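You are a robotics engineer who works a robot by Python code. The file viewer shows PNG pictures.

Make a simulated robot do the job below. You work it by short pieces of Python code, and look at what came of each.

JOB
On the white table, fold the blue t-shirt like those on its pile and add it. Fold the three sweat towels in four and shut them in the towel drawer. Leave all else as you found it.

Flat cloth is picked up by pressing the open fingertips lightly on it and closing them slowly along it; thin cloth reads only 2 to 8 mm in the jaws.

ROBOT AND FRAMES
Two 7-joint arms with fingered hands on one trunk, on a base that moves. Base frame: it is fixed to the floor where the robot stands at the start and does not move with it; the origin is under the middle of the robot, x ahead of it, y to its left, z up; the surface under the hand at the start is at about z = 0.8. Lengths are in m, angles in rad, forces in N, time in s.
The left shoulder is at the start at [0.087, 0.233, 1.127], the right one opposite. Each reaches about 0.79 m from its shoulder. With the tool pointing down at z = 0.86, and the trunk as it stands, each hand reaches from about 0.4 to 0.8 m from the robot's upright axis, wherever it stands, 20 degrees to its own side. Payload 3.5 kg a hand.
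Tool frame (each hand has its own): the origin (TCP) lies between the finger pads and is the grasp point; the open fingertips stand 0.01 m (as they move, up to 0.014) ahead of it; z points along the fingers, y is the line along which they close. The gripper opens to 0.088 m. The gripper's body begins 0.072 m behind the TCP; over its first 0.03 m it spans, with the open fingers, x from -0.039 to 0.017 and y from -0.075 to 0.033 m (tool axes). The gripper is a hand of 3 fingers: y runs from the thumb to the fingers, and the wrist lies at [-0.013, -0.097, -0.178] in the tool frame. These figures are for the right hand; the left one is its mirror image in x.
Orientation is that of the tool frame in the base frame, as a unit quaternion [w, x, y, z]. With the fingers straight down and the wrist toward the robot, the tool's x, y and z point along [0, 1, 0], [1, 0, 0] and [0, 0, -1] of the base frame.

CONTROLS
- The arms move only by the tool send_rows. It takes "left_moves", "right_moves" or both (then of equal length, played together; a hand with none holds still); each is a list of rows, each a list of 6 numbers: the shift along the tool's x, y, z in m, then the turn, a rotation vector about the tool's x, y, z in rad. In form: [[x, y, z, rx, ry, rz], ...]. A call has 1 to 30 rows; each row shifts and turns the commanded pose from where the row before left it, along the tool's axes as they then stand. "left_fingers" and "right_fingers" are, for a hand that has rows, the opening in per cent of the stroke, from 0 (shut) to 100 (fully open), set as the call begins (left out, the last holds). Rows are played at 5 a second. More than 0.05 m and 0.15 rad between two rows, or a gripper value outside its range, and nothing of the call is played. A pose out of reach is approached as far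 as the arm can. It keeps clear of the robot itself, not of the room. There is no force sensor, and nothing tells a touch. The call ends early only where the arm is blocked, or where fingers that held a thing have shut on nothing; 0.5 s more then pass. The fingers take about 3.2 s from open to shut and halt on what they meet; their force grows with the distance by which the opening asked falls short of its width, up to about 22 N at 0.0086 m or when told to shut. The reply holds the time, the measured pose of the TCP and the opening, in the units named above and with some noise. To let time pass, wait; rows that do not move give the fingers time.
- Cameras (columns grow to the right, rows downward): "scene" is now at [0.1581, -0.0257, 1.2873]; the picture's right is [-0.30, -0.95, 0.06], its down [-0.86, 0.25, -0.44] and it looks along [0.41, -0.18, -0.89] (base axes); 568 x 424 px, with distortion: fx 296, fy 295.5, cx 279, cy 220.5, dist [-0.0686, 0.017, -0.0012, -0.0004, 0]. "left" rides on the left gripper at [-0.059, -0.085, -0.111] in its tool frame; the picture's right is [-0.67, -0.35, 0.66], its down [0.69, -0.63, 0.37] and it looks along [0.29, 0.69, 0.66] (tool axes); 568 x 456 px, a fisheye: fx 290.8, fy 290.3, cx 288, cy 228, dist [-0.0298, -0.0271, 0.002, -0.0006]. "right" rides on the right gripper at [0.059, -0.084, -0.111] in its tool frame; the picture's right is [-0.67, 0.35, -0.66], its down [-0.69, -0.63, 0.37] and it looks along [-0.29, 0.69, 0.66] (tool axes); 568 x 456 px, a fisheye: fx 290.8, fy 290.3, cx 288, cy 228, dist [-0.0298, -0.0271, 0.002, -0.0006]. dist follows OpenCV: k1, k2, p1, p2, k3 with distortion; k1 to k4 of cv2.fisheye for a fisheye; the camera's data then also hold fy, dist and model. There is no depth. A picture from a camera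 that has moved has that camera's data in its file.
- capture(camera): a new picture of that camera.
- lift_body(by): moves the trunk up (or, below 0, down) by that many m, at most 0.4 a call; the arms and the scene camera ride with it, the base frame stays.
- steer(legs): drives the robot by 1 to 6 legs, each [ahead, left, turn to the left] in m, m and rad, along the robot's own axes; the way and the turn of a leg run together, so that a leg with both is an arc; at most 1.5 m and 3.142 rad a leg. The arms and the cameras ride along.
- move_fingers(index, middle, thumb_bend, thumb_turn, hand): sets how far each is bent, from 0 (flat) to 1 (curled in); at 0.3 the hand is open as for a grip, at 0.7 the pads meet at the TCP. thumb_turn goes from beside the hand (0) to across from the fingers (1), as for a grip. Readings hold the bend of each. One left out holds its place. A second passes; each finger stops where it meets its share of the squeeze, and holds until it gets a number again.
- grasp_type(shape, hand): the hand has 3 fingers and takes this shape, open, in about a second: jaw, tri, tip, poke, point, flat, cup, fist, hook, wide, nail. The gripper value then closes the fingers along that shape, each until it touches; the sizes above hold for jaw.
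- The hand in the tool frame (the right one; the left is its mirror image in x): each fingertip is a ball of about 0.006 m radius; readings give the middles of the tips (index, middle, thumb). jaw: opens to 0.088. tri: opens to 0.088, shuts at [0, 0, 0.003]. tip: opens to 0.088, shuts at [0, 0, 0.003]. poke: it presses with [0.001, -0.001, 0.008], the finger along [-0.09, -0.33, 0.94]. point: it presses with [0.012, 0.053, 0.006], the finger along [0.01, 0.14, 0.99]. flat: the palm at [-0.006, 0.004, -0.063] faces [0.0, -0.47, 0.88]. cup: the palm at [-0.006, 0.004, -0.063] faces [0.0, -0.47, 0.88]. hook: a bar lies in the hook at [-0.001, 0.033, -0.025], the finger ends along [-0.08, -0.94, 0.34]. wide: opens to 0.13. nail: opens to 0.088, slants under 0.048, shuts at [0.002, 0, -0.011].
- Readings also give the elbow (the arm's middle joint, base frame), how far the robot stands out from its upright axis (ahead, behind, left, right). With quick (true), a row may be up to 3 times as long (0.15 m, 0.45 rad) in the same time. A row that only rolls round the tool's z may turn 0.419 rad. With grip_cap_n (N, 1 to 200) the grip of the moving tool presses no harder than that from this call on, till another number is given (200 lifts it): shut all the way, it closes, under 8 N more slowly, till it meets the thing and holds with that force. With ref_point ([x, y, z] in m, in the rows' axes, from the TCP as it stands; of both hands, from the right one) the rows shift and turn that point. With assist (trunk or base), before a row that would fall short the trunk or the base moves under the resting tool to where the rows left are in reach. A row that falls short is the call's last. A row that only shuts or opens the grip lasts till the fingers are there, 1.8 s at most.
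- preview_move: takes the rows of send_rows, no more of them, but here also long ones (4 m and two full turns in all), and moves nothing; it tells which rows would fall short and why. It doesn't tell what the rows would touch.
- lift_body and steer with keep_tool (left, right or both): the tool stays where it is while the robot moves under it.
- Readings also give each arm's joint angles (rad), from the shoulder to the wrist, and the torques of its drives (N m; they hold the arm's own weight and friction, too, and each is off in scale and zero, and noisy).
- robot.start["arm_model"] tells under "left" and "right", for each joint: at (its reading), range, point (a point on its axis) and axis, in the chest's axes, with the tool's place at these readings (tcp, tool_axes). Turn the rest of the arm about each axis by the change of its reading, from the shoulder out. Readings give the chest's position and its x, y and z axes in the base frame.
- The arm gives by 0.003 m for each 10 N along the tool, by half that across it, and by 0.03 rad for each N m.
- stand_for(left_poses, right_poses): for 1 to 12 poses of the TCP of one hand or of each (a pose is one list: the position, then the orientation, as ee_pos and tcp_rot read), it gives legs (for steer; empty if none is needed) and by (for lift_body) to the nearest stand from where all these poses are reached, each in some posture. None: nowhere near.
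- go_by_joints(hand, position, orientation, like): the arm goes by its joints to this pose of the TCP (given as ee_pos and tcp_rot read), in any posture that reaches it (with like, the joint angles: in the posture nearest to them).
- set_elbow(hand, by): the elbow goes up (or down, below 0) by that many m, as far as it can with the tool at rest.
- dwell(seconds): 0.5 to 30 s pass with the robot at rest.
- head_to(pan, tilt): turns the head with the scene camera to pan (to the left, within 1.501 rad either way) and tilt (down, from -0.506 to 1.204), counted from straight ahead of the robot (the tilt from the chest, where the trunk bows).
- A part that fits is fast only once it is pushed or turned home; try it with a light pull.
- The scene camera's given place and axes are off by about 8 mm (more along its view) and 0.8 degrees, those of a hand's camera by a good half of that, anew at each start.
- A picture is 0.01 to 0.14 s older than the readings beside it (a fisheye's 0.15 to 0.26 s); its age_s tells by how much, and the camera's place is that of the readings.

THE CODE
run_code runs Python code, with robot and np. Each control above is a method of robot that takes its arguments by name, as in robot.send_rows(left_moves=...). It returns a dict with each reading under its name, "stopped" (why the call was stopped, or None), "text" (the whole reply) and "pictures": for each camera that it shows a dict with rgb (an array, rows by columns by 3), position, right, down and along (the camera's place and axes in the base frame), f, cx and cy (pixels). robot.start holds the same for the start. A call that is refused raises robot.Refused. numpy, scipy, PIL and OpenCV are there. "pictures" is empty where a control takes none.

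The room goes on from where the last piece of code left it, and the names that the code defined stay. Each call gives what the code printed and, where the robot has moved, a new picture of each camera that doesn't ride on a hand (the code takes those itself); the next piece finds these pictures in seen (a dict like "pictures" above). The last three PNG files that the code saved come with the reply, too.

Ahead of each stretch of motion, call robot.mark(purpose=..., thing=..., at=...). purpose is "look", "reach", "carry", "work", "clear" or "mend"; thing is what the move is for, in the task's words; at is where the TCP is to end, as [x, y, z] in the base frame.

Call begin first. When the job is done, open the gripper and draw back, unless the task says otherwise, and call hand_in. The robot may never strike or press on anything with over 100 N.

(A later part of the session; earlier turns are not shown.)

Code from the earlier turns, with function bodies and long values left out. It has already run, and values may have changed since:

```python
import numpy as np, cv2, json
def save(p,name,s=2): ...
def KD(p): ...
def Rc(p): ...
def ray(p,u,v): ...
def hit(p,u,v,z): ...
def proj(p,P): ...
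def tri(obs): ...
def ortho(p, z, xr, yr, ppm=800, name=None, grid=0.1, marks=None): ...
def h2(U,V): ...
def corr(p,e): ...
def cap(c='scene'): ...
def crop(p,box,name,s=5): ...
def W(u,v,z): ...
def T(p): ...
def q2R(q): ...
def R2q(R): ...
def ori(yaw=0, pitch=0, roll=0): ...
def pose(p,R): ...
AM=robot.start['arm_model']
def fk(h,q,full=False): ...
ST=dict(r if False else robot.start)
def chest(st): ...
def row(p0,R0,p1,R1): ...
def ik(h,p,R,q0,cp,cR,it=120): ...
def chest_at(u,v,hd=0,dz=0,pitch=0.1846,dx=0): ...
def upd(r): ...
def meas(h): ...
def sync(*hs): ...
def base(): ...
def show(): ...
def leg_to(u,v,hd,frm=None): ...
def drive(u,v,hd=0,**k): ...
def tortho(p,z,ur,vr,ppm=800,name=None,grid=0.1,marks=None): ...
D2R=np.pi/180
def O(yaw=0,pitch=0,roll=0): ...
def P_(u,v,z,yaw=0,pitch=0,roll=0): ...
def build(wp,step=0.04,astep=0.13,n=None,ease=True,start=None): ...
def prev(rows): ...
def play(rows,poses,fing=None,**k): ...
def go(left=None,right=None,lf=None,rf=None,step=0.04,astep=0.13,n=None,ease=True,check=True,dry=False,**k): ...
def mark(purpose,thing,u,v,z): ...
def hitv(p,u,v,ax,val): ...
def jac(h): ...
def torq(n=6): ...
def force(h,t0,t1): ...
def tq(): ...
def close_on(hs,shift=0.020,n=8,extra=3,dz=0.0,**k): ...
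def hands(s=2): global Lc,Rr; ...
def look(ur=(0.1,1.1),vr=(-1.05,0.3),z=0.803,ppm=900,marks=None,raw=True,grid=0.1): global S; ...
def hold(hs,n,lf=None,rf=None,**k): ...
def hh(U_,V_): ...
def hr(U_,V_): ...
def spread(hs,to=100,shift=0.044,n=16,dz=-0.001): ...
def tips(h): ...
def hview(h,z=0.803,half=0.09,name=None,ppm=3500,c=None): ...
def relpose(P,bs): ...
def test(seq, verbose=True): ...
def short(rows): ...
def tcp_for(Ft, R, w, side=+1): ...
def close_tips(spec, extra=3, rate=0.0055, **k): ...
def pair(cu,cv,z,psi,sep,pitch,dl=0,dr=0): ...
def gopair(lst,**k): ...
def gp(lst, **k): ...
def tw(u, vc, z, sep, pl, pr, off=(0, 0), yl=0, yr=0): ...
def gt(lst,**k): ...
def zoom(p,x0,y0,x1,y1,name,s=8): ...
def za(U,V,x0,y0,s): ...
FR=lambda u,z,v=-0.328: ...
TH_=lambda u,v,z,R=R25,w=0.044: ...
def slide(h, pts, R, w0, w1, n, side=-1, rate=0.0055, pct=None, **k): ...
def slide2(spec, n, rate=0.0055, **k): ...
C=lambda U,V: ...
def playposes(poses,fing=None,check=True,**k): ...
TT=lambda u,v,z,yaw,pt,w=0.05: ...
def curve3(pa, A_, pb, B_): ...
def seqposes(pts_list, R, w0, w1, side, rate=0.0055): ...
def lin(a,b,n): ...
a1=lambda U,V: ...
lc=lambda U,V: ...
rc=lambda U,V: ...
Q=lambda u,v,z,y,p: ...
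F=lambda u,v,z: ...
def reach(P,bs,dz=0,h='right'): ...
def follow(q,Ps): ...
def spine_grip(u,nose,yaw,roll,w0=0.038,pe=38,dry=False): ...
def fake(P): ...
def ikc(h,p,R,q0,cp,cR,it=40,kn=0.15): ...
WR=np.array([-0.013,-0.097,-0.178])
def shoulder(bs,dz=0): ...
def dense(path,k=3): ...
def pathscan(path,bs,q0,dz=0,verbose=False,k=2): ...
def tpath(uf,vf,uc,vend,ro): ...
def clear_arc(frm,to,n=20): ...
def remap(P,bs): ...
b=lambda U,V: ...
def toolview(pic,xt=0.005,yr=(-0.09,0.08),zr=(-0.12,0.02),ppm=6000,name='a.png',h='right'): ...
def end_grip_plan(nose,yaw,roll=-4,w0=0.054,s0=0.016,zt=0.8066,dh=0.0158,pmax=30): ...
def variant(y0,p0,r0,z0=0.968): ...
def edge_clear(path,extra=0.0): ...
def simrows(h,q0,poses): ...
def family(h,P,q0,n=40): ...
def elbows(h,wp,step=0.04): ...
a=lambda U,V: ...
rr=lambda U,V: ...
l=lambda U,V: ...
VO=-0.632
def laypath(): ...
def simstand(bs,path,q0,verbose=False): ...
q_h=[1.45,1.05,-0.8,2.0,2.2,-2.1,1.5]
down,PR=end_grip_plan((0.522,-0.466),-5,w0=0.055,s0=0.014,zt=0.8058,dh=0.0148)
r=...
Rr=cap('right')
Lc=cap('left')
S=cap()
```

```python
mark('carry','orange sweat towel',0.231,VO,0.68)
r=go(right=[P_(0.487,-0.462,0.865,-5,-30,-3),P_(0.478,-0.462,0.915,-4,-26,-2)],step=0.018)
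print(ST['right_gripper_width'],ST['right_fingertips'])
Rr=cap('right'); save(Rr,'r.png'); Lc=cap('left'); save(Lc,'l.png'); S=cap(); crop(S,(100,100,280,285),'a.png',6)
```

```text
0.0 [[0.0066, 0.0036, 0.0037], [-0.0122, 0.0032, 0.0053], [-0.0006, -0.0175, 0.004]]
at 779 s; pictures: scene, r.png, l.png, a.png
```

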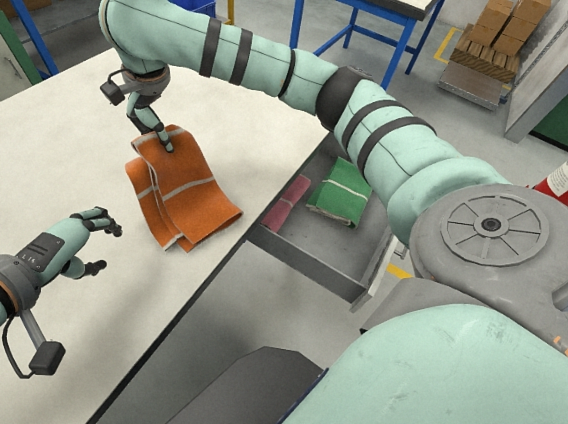

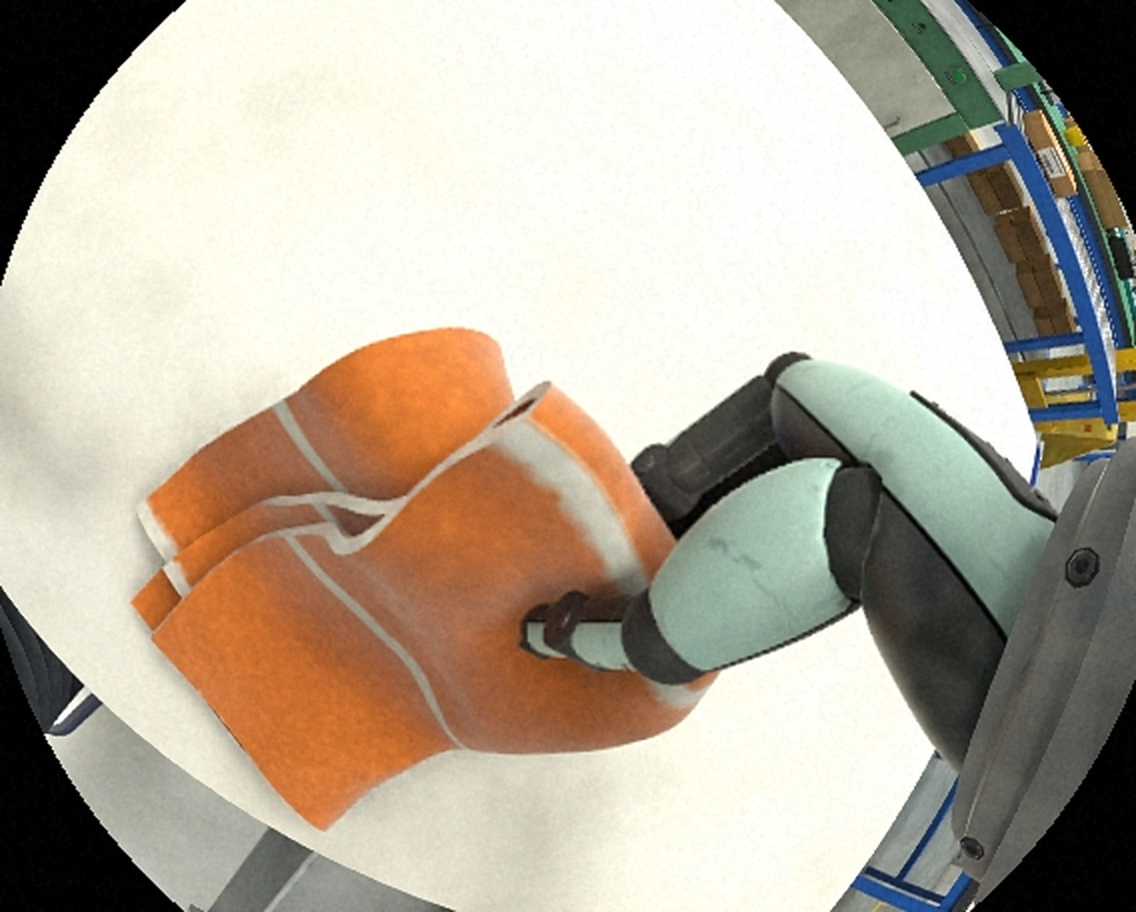

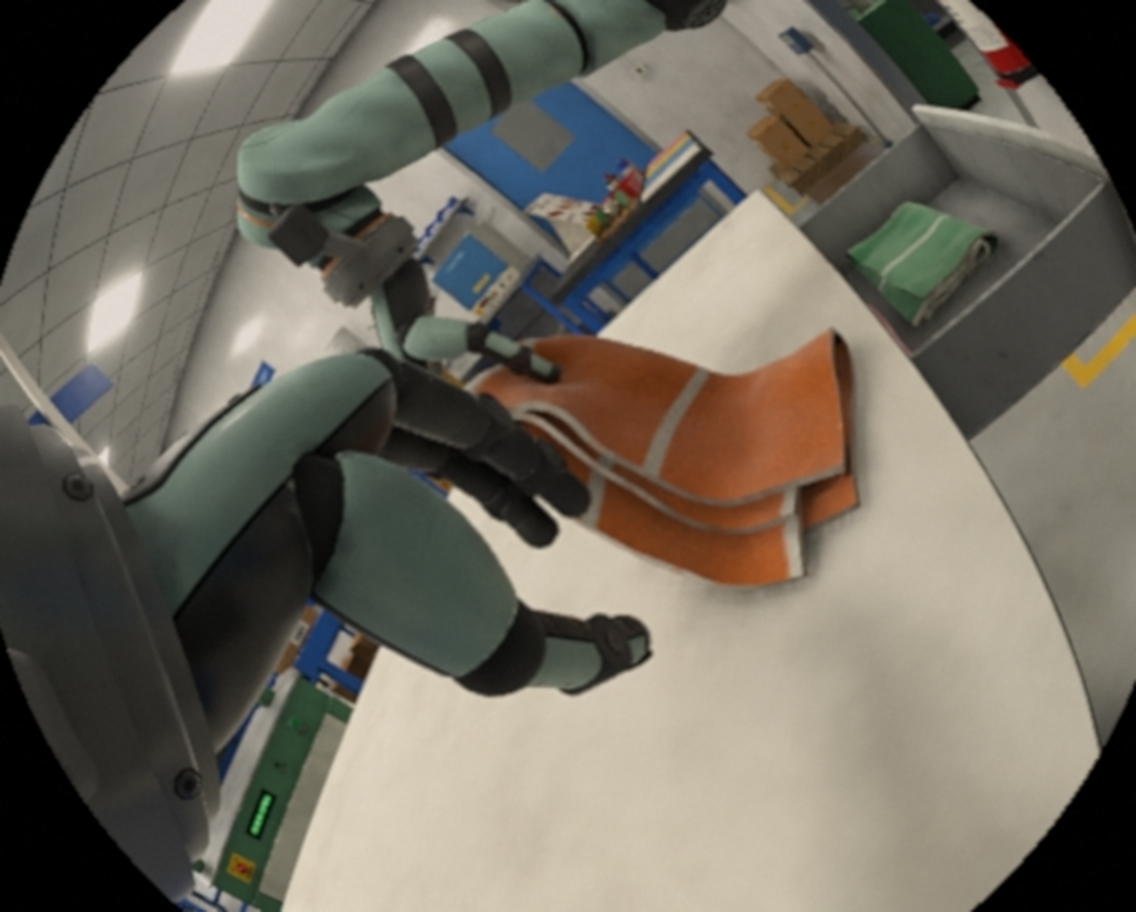

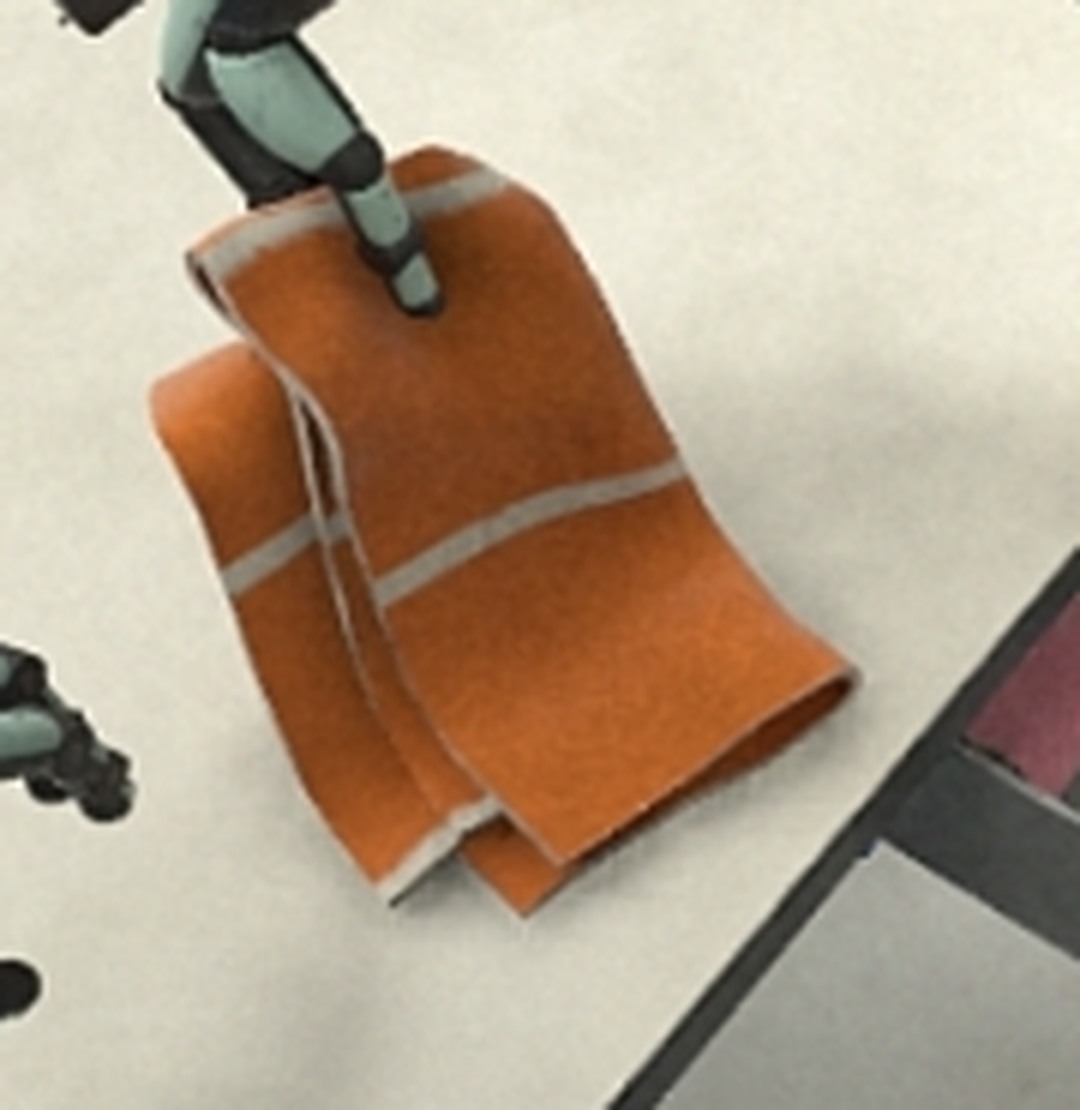

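```python
up=[P_(0.452,-0.468,0.98,-4,-22),P_(0.40,-0.485,1.02,-2,-22)]
r=go(right=up,step=0.022)
print(ST['right_fingertips'],np.round(ST['right_joint angles'],2))
S=cap(); crop(S,(100,60,300,285),'b.png',5)
print(clear_arc((0.005,-0.133,-15),(-0.15,-0.085,-18)))
r=drive(-0.15,-0.085,-18*D2R); show(); print(ST['right_fingertips'])
cp,cR=chest(ST)
LP=laypath(); print(elbows('right',LP,0.025)); go(right=LP,step=0.025,dry=True)
S=cap(); save(S,'s.png'); Lc=cap('left'); save(Lc,'l.png')
```

```text
[[0.0066, 0.0036, 0.0037], [-0.0122, 0.0032, 0.0053], [-0.0006, -0.0175, 0.004]] [ 1.31  1.22 -0.67  1.92  2.24 -2.15  1.48]
(array([-0.162,  0.002, -0.052]), array([0.086, 0.094, 0.101, 0.109, 0.117, 0.125, 0.132, 0.14 , 0.147, 0.155, 0.163, 0.17 , 0.178, 0.186, 0.193, 0.201, 0.208, 0.216, 0.224, 0.231, 0.239]))
t 783.9 base [-0.146 -0.085] -0.318 chest [-0.126 -0.094  1.116] pitch 0.18
  left [ 0.2347 -0.2439  0.92  ] cmd [ 0.2347 -0.2439  0.92  ] w 0.0334 z [ 0.09 -0.42 -0.91] y [ 0.18 -0.89  0.42] elb [0.27 0.09 1.27] q [ 2.19  0.76 -2.26  2.28  2.52  0.8  -0.93]
  right [ 0.2258 -0.4577  1.0232] cmd [ 0.2258 -0.4577  1.0232] w 0.0 z [-0.38  0.03 -0.93] y [ 0.92 -0.08 -0.38] elb [-0.02 -0.61  1.12] q [ 1.31  1.22 -0.67  1.93  2.25 -2.16  1.48]
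[[0.0066, 0.0036, 0.0037], [-0.0122, 0.0032, 0.0053], [-0.0006, -0.0175, 0.004]]
(array([1.12, 1.12, 1.12, 1.12, 1.12, 1.12, 1.13, 1.14, 1.15, 1.17, 1.2 , 1.26, 1.27, 1.27, 1.25, 1.18, 1.13, 1.1 , 1.08, 1.06, 1.04, 1.03, 1.01, 1.  , 0.99,
       0.97, 0.97, 0.96, 0.96]), array([1.9 , 1.88, 1.86, 1.85, 1.83, 1.84, 1.85, 1.86, 1.88, 1.89, 1.91, 1.94, 1.99, 2.  , 1.98, 1.92, 1.85, 1.8 , 1.74, 1.68, 1.61, 1.53, 1.45, 1.36, 1.26,
       1.15, 1.03, 0.92, 0.87]), array([-2.16, -2.16, -2.16, -2.16, -2.16, -2.15, -2.12, -2.08, -2.02, -1.91, -1.73, -1.41, -1.27, -1.23, -1.29, -1.53, -1.73, -1.79, -1.82, -1.84, -1.84,
       -1.83, -1.82, -1.79, -1.76, -1.7 , -1.64, -1.57, -1.53]), 0.0003)
29 every row is in reach
at 785 s; pictures: scene, b.png, s.png, l.png
```

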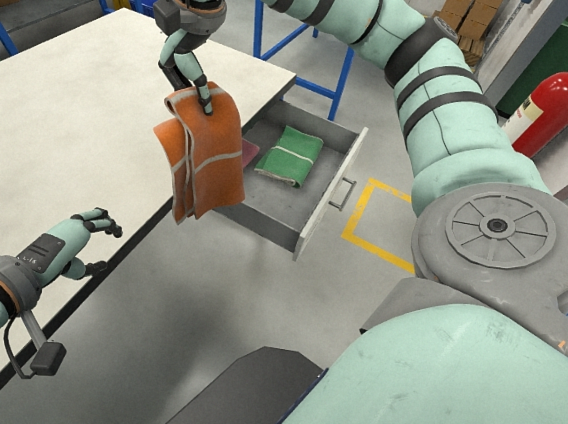

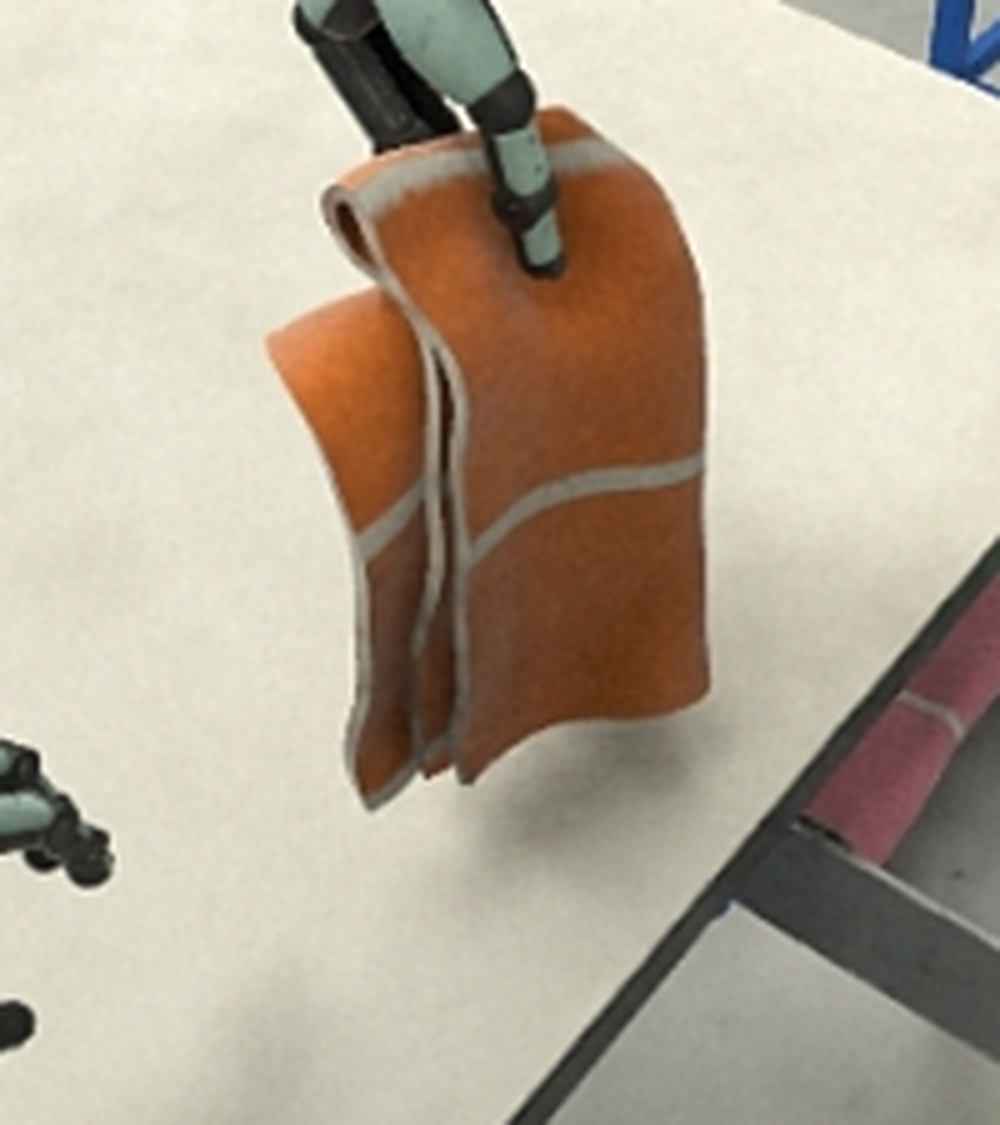

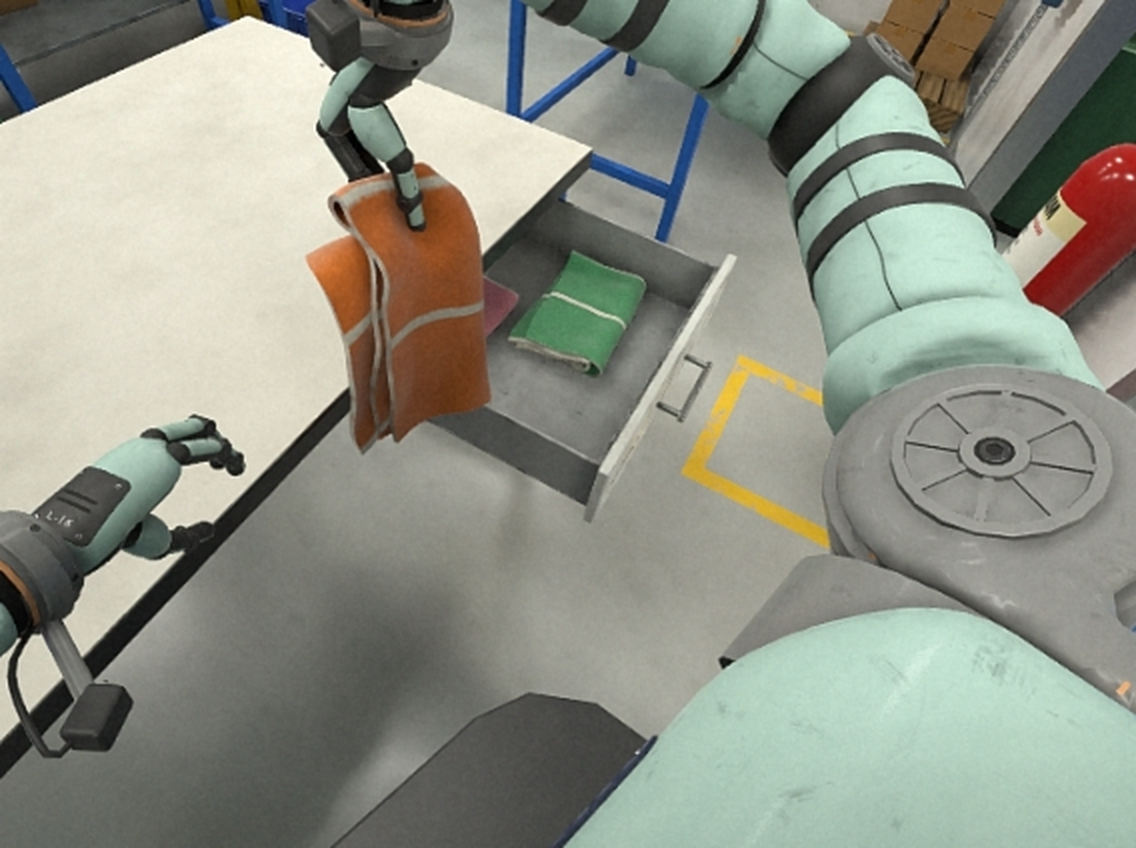

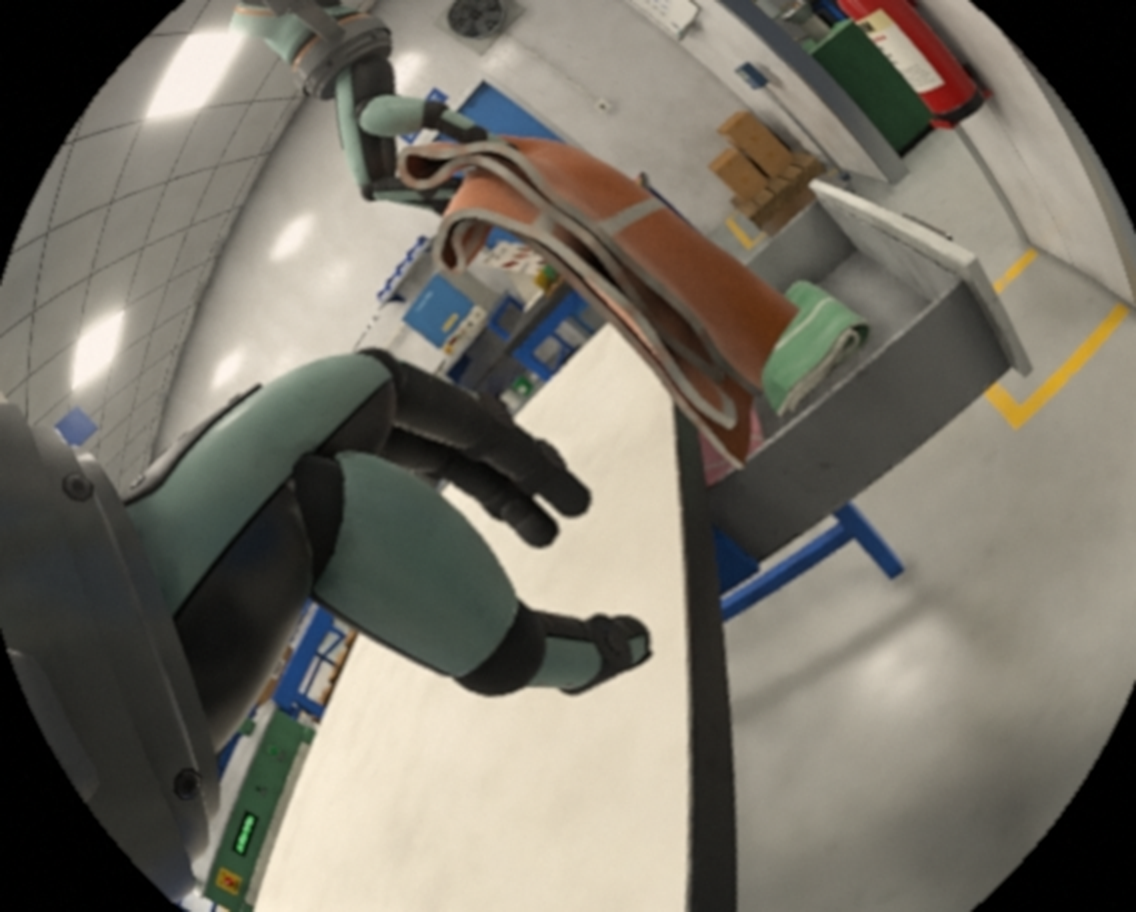

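```python
import inspect, linecache
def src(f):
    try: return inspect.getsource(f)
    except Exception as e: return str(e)
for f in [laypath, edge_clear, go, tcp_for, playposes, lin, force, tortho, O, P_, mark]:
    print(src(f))
show()
p=cap('scene'); save(p,'s.png')
pl=cap('left'); save(pl,'l.png')
pr=cap('right'); save(pr,'r.png')
```

```text
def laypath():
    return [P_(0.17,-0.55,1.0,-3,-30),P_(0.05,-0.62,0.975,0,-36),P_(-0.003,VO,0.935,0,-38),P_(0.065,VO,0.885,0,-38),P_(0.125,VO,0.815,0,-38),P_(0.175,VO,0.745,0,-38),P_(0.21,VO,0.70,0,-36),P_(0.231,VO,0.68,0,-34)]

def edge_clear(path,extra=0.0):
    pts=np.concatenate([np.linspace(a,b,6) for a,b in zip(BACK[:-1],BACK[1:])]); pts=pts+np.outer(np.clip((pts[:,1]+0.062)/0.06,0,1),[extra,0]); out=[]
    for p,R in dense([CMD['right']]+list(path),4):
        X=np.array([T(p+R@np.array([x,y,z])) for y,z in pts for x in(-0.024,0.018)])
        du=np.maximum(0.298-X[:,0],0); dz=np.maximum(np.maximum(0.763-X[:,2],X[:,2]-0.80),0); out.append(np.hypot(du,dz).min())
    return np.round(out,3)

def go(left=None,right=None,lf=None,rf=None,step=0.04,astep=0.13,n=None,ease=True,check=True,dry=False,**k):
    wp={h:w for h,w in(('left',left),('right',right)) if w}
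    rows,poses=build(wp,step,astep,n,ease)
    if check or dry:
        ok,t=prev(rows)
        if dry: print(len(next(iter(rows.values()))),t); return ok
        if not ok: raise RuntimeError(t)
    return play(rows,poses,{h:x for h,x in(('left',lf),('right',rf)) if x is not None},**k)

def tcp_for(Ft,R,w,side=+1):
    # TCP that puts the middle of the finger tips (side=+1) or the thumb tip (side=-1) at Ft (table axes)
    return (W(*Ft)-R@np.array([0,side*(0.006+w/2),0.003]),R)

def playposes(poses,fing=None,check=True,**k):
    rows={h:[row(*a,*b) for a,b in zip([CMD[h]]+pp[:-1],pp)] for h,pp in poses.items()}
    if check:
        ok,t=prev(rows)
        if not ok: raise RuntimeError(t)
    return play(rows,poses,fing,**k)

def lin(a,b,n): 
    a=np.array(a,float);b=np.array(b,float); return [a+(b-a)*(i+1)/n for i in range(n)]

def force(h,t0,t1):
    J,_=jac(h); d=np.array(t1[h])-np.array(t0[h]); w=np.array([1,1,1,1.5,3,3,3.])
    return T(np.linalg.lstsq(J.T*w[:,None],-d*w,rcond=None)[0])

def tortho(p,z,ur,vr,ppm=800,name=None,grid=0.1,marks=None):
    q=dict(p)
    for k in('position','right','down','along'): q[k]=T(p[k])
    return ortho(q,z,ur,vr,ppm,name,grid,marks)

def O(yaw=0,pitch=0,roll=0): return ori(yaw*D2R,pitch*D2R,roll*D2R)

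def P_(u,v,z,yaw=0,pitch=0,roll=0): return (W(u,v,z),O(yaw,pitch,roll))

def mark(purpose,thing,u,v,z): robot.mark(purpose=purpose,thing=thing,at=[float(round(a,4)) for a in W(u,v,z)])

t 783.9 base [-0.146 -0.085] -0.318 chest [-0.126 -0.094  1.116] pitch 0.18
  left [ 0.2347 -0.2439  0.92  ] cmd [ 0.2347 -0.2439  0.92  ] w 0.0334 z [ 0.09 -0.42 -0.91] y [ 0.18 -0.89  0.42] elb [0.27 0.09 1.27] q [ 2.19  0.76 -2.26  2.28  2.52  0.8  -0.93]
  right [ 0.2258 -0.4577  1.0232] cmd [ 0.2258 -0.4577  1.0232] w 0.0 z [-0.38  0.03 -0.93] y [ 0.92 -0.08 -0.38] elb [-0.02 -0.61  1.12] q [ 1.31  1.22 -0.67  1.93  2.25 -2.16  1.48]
at 788 s; pictures: s.png, l.png, r.png
```

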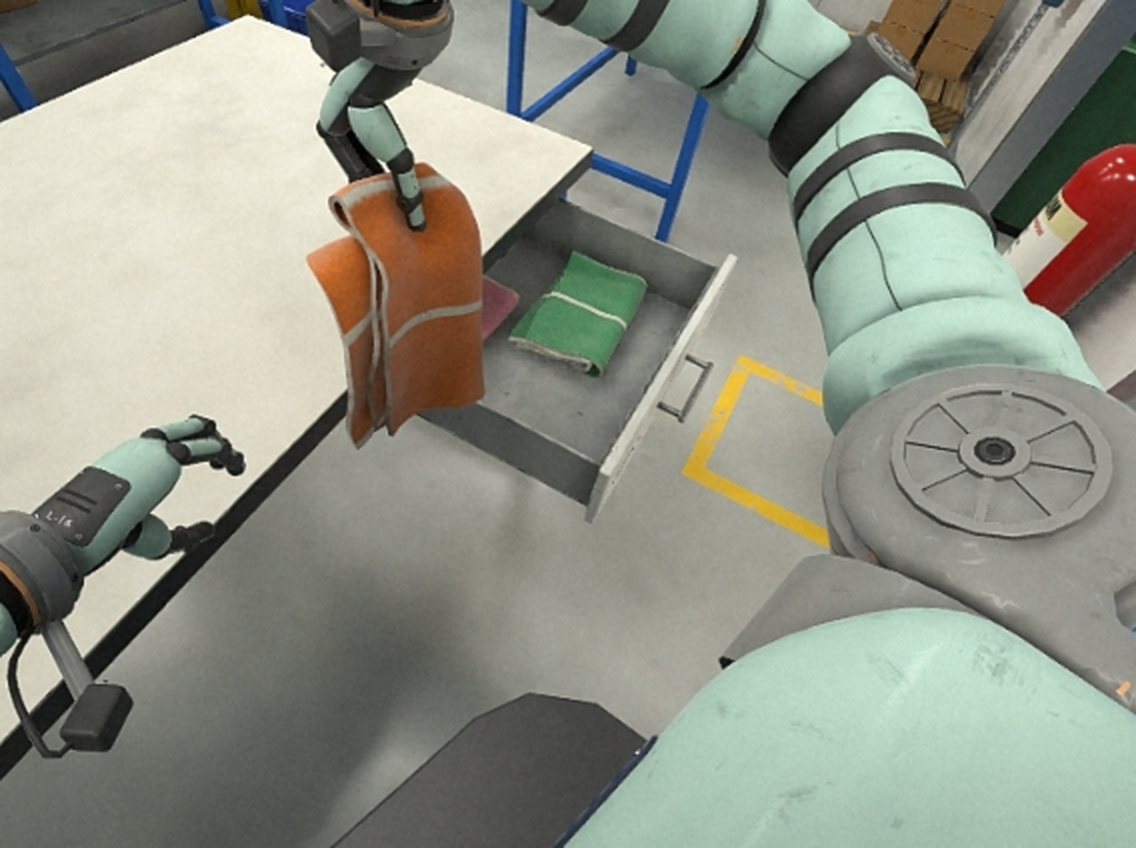

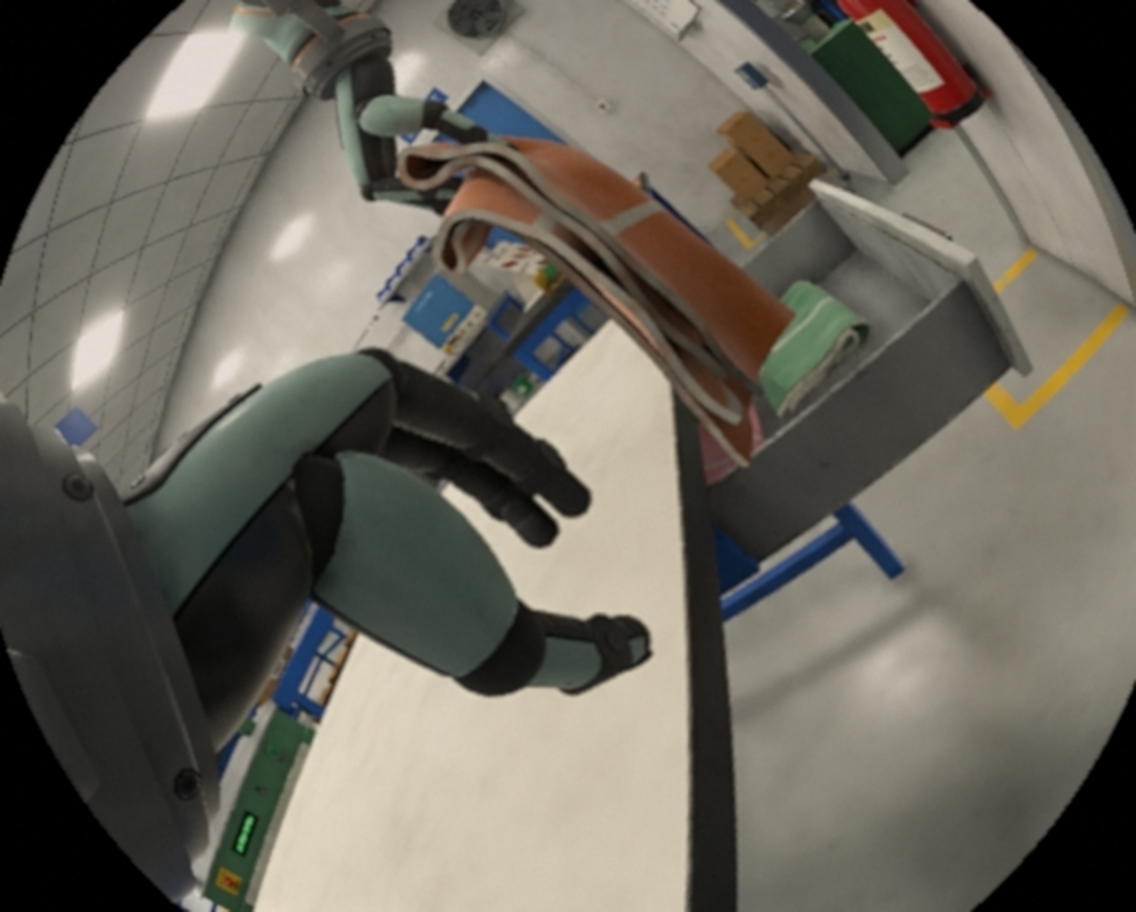

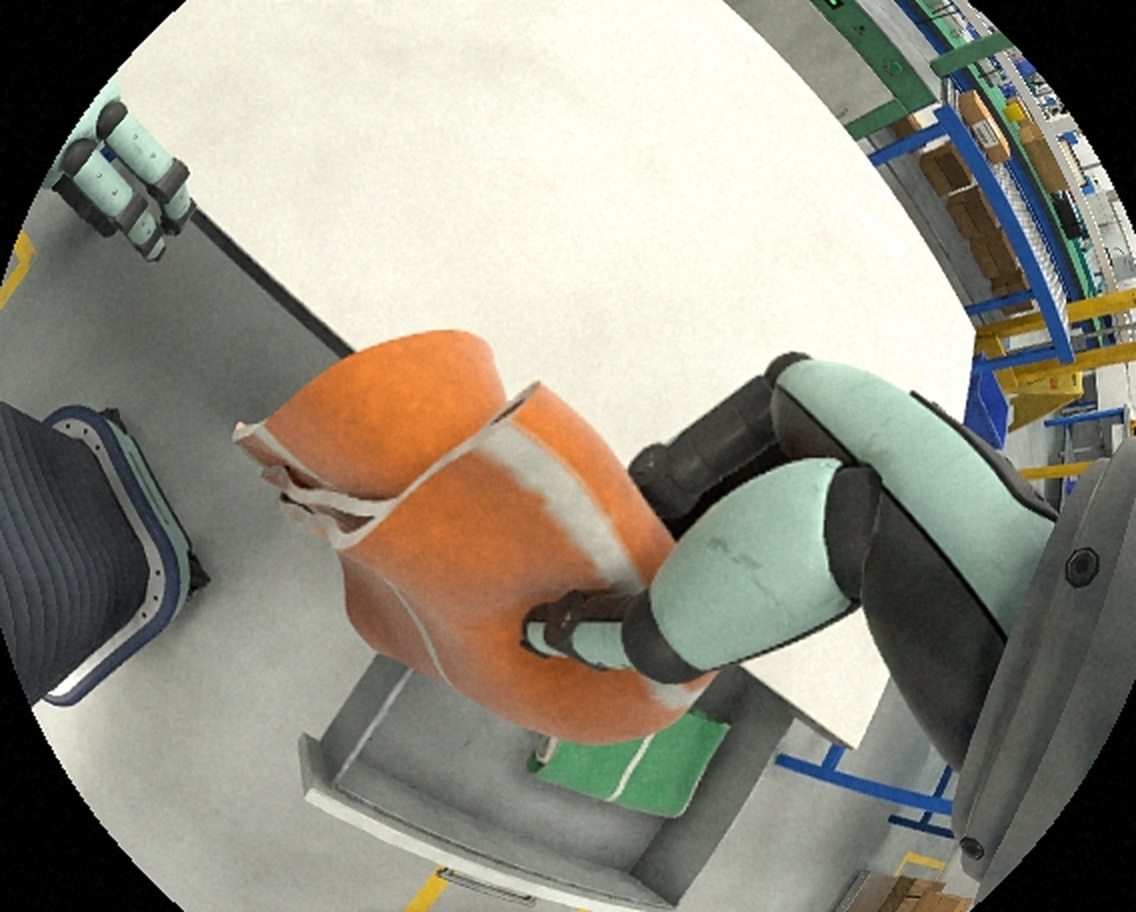

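```python
LP=laypath()
print(VO, edge_clear(LP))
mark('carry','orange sweat towel',0.231,VO,0.68)
r=go(right=LP[:4],step=0.025)
show()
p=cap('scene'); save(p,'s.png')
pl=cap('left'); save(pl,'l.png')
pr=cap('right'); save(pr,'r.png')
```

```text
-0.632 [0.222 0.219 0.217 0.215 0.213 0.219 0.23  0.244 0.261 0.265 0.268 0.272 0.276 0.255 0.234 0.213 0.191 0.169 0.148 0.126 0.106 0.089 0.074 0.062 0.049 0.041
 0.033 0.027 0.02  0.018 0.015 0.012 0.009]
t 791.9 base [-0.146 -0.085] -0.318 chest [-0.125 -0.095  1.116] pitch 0.182
  left [ 0.2362 -0.2445  0.9194] cmd [ 0.2347 -0.2439  0.92  ] w 0.0334 z [ 0.09 -0.42 -0.91] y [ 0.18 -0.89  0.42] elb [0.28 0.09 1.27] q [ 2.19  0.77 -2.26  2.28  2.52  0.79 -0.93]
  right [ 0.0666 -0.6325  0.8845] cmd [ 0.065 -0.632  0.885] w 0.0 z [-0.62  0.   -0.79] y [ 0.79  0.   -0.62] elb [-0.19 -0.64  1.13] q [ 0.48  1.64 -0.42  1.85  2.14 -1.73  0.61]
at 792 s; pictures: scene, s.png, l.png, r.png
```

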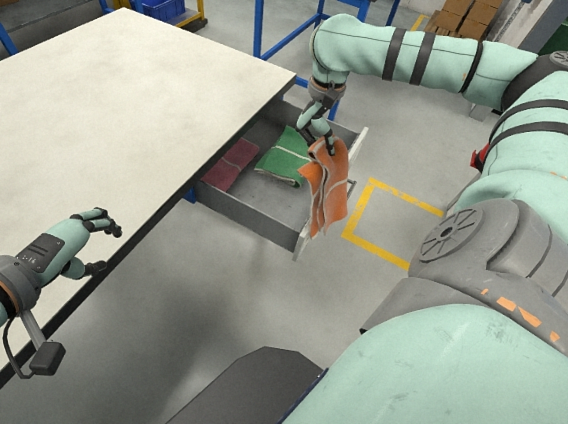

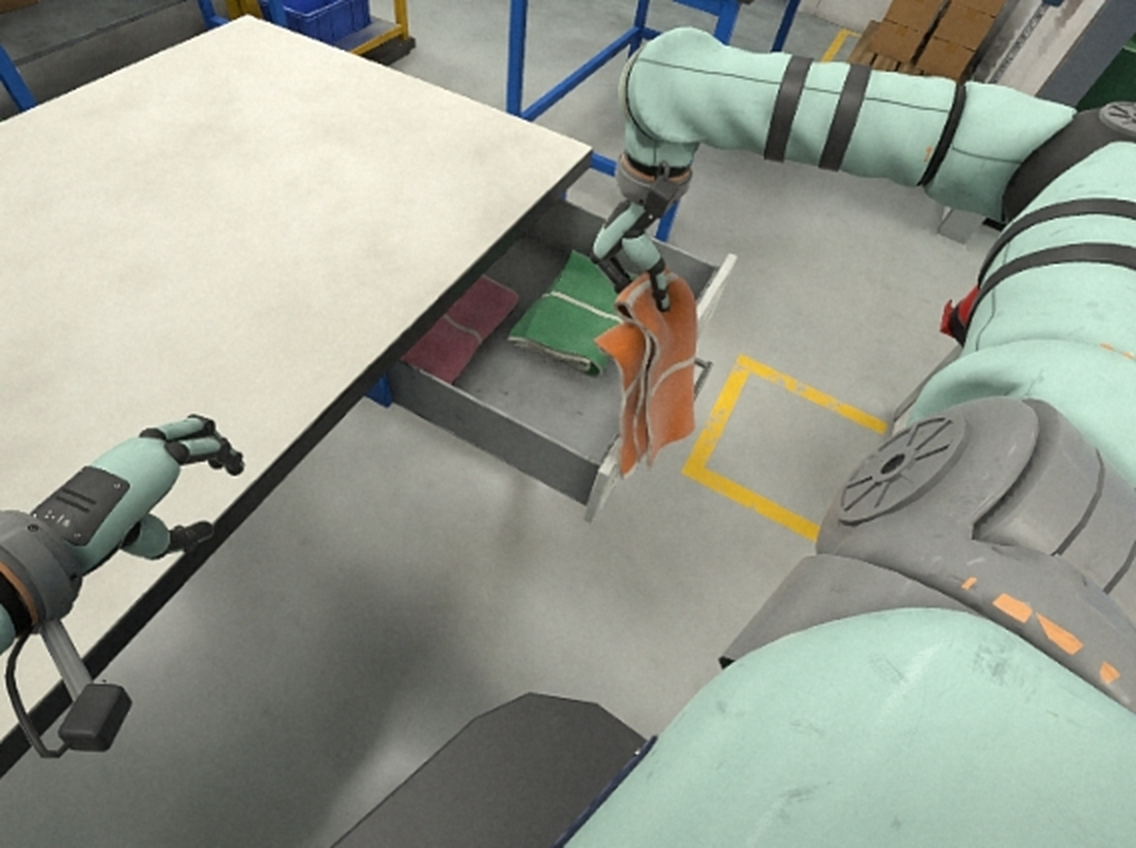

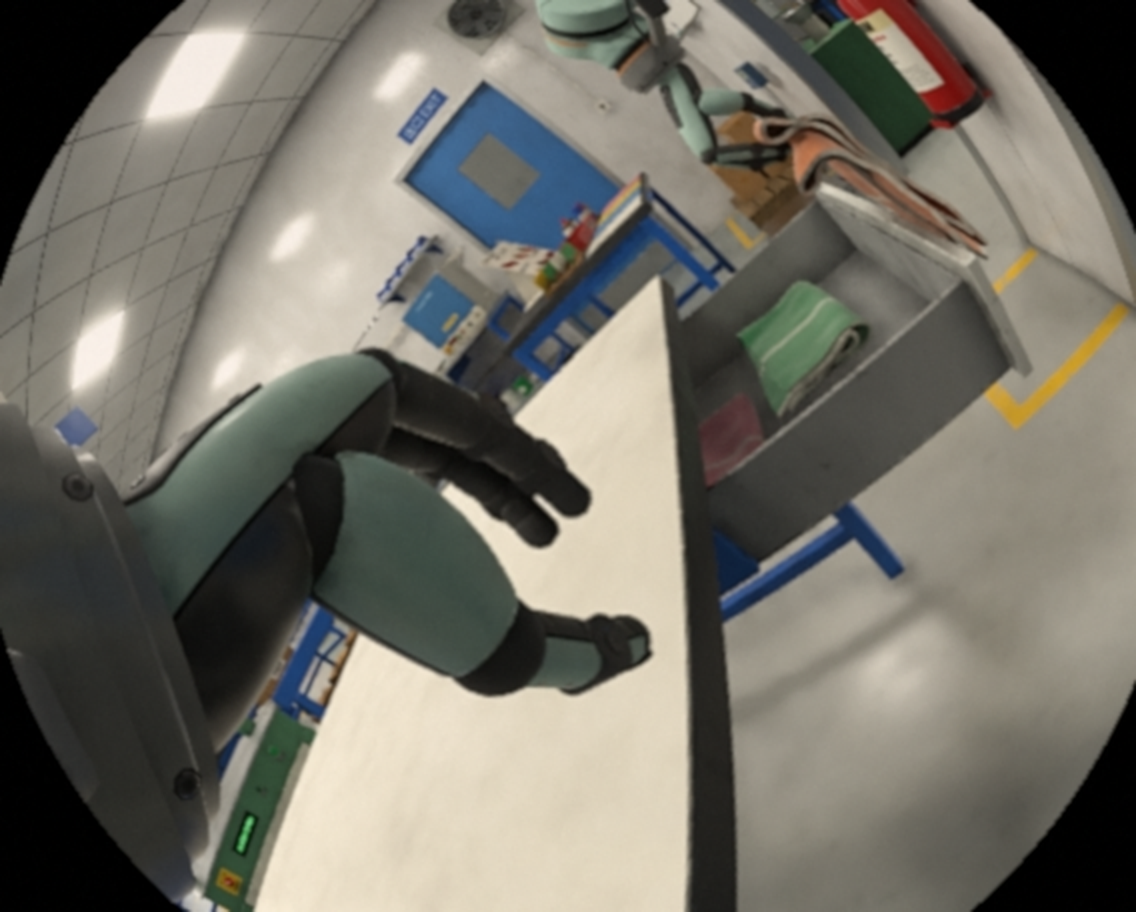

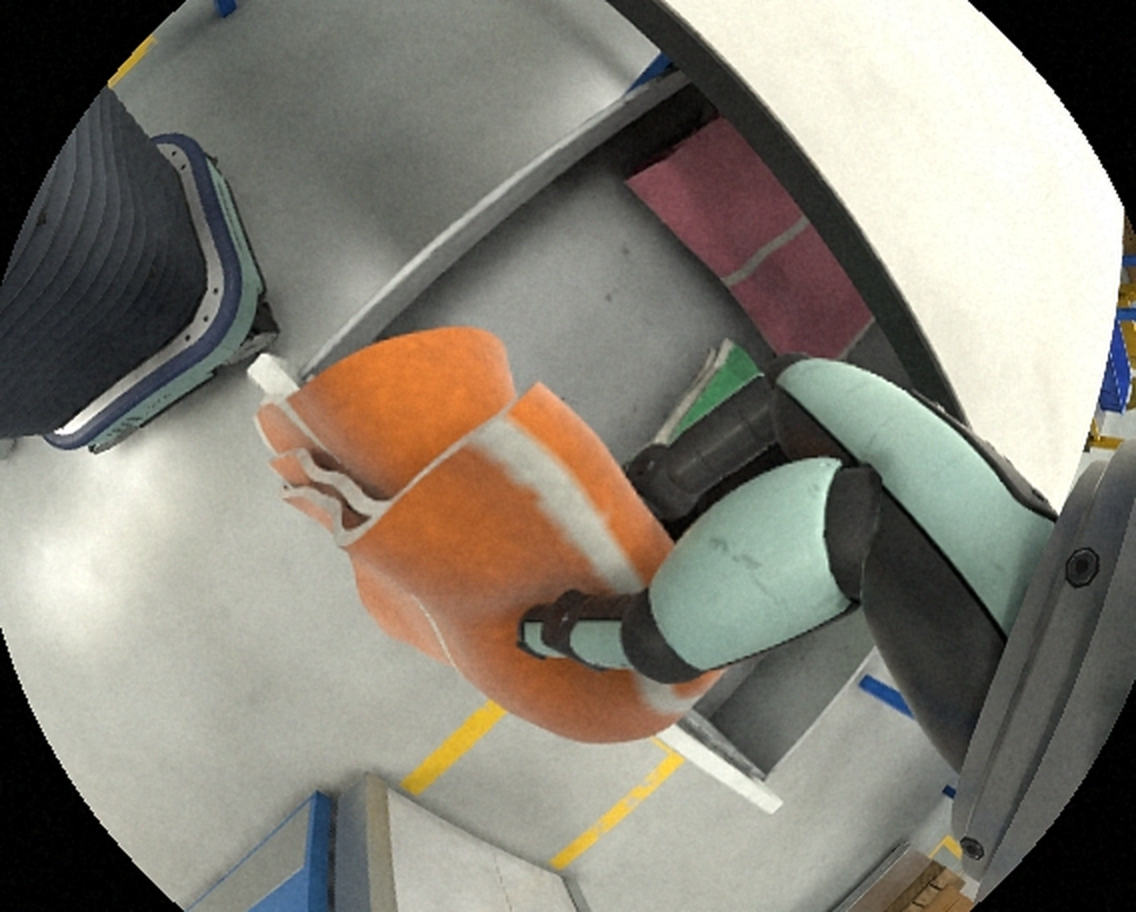

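```python
crop(p,(270,110,390,270),'c1.png',7)
crop(pl,(360,30,540,200),'c2.png',6)
tortho(p,0.755,(-0.1,0.35),(-0.85,-0.42),1800,'o1.png',0.05)
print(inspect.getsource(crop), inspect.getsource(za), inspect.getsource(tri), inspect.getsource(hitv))
```

```text
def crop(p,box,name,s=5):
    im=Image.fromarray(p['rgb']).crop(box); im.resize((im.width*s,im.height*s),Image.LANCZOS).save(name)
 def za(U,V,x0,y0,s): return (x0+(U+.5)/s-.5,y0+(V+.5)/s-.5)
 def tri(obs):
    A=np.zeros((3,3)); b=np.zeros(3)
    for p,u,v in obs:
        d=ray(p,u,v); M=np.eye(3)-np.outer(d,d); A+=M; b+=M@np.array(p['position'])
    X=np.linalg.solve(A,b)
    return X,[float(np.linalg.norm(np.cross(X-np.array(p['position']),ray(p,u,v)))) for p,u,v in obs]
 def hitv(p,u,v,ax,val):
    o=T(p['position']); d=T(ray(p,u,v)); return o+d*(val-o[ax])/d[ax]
at 792 s; pictures: c1.png, c2.png, o1.png
```

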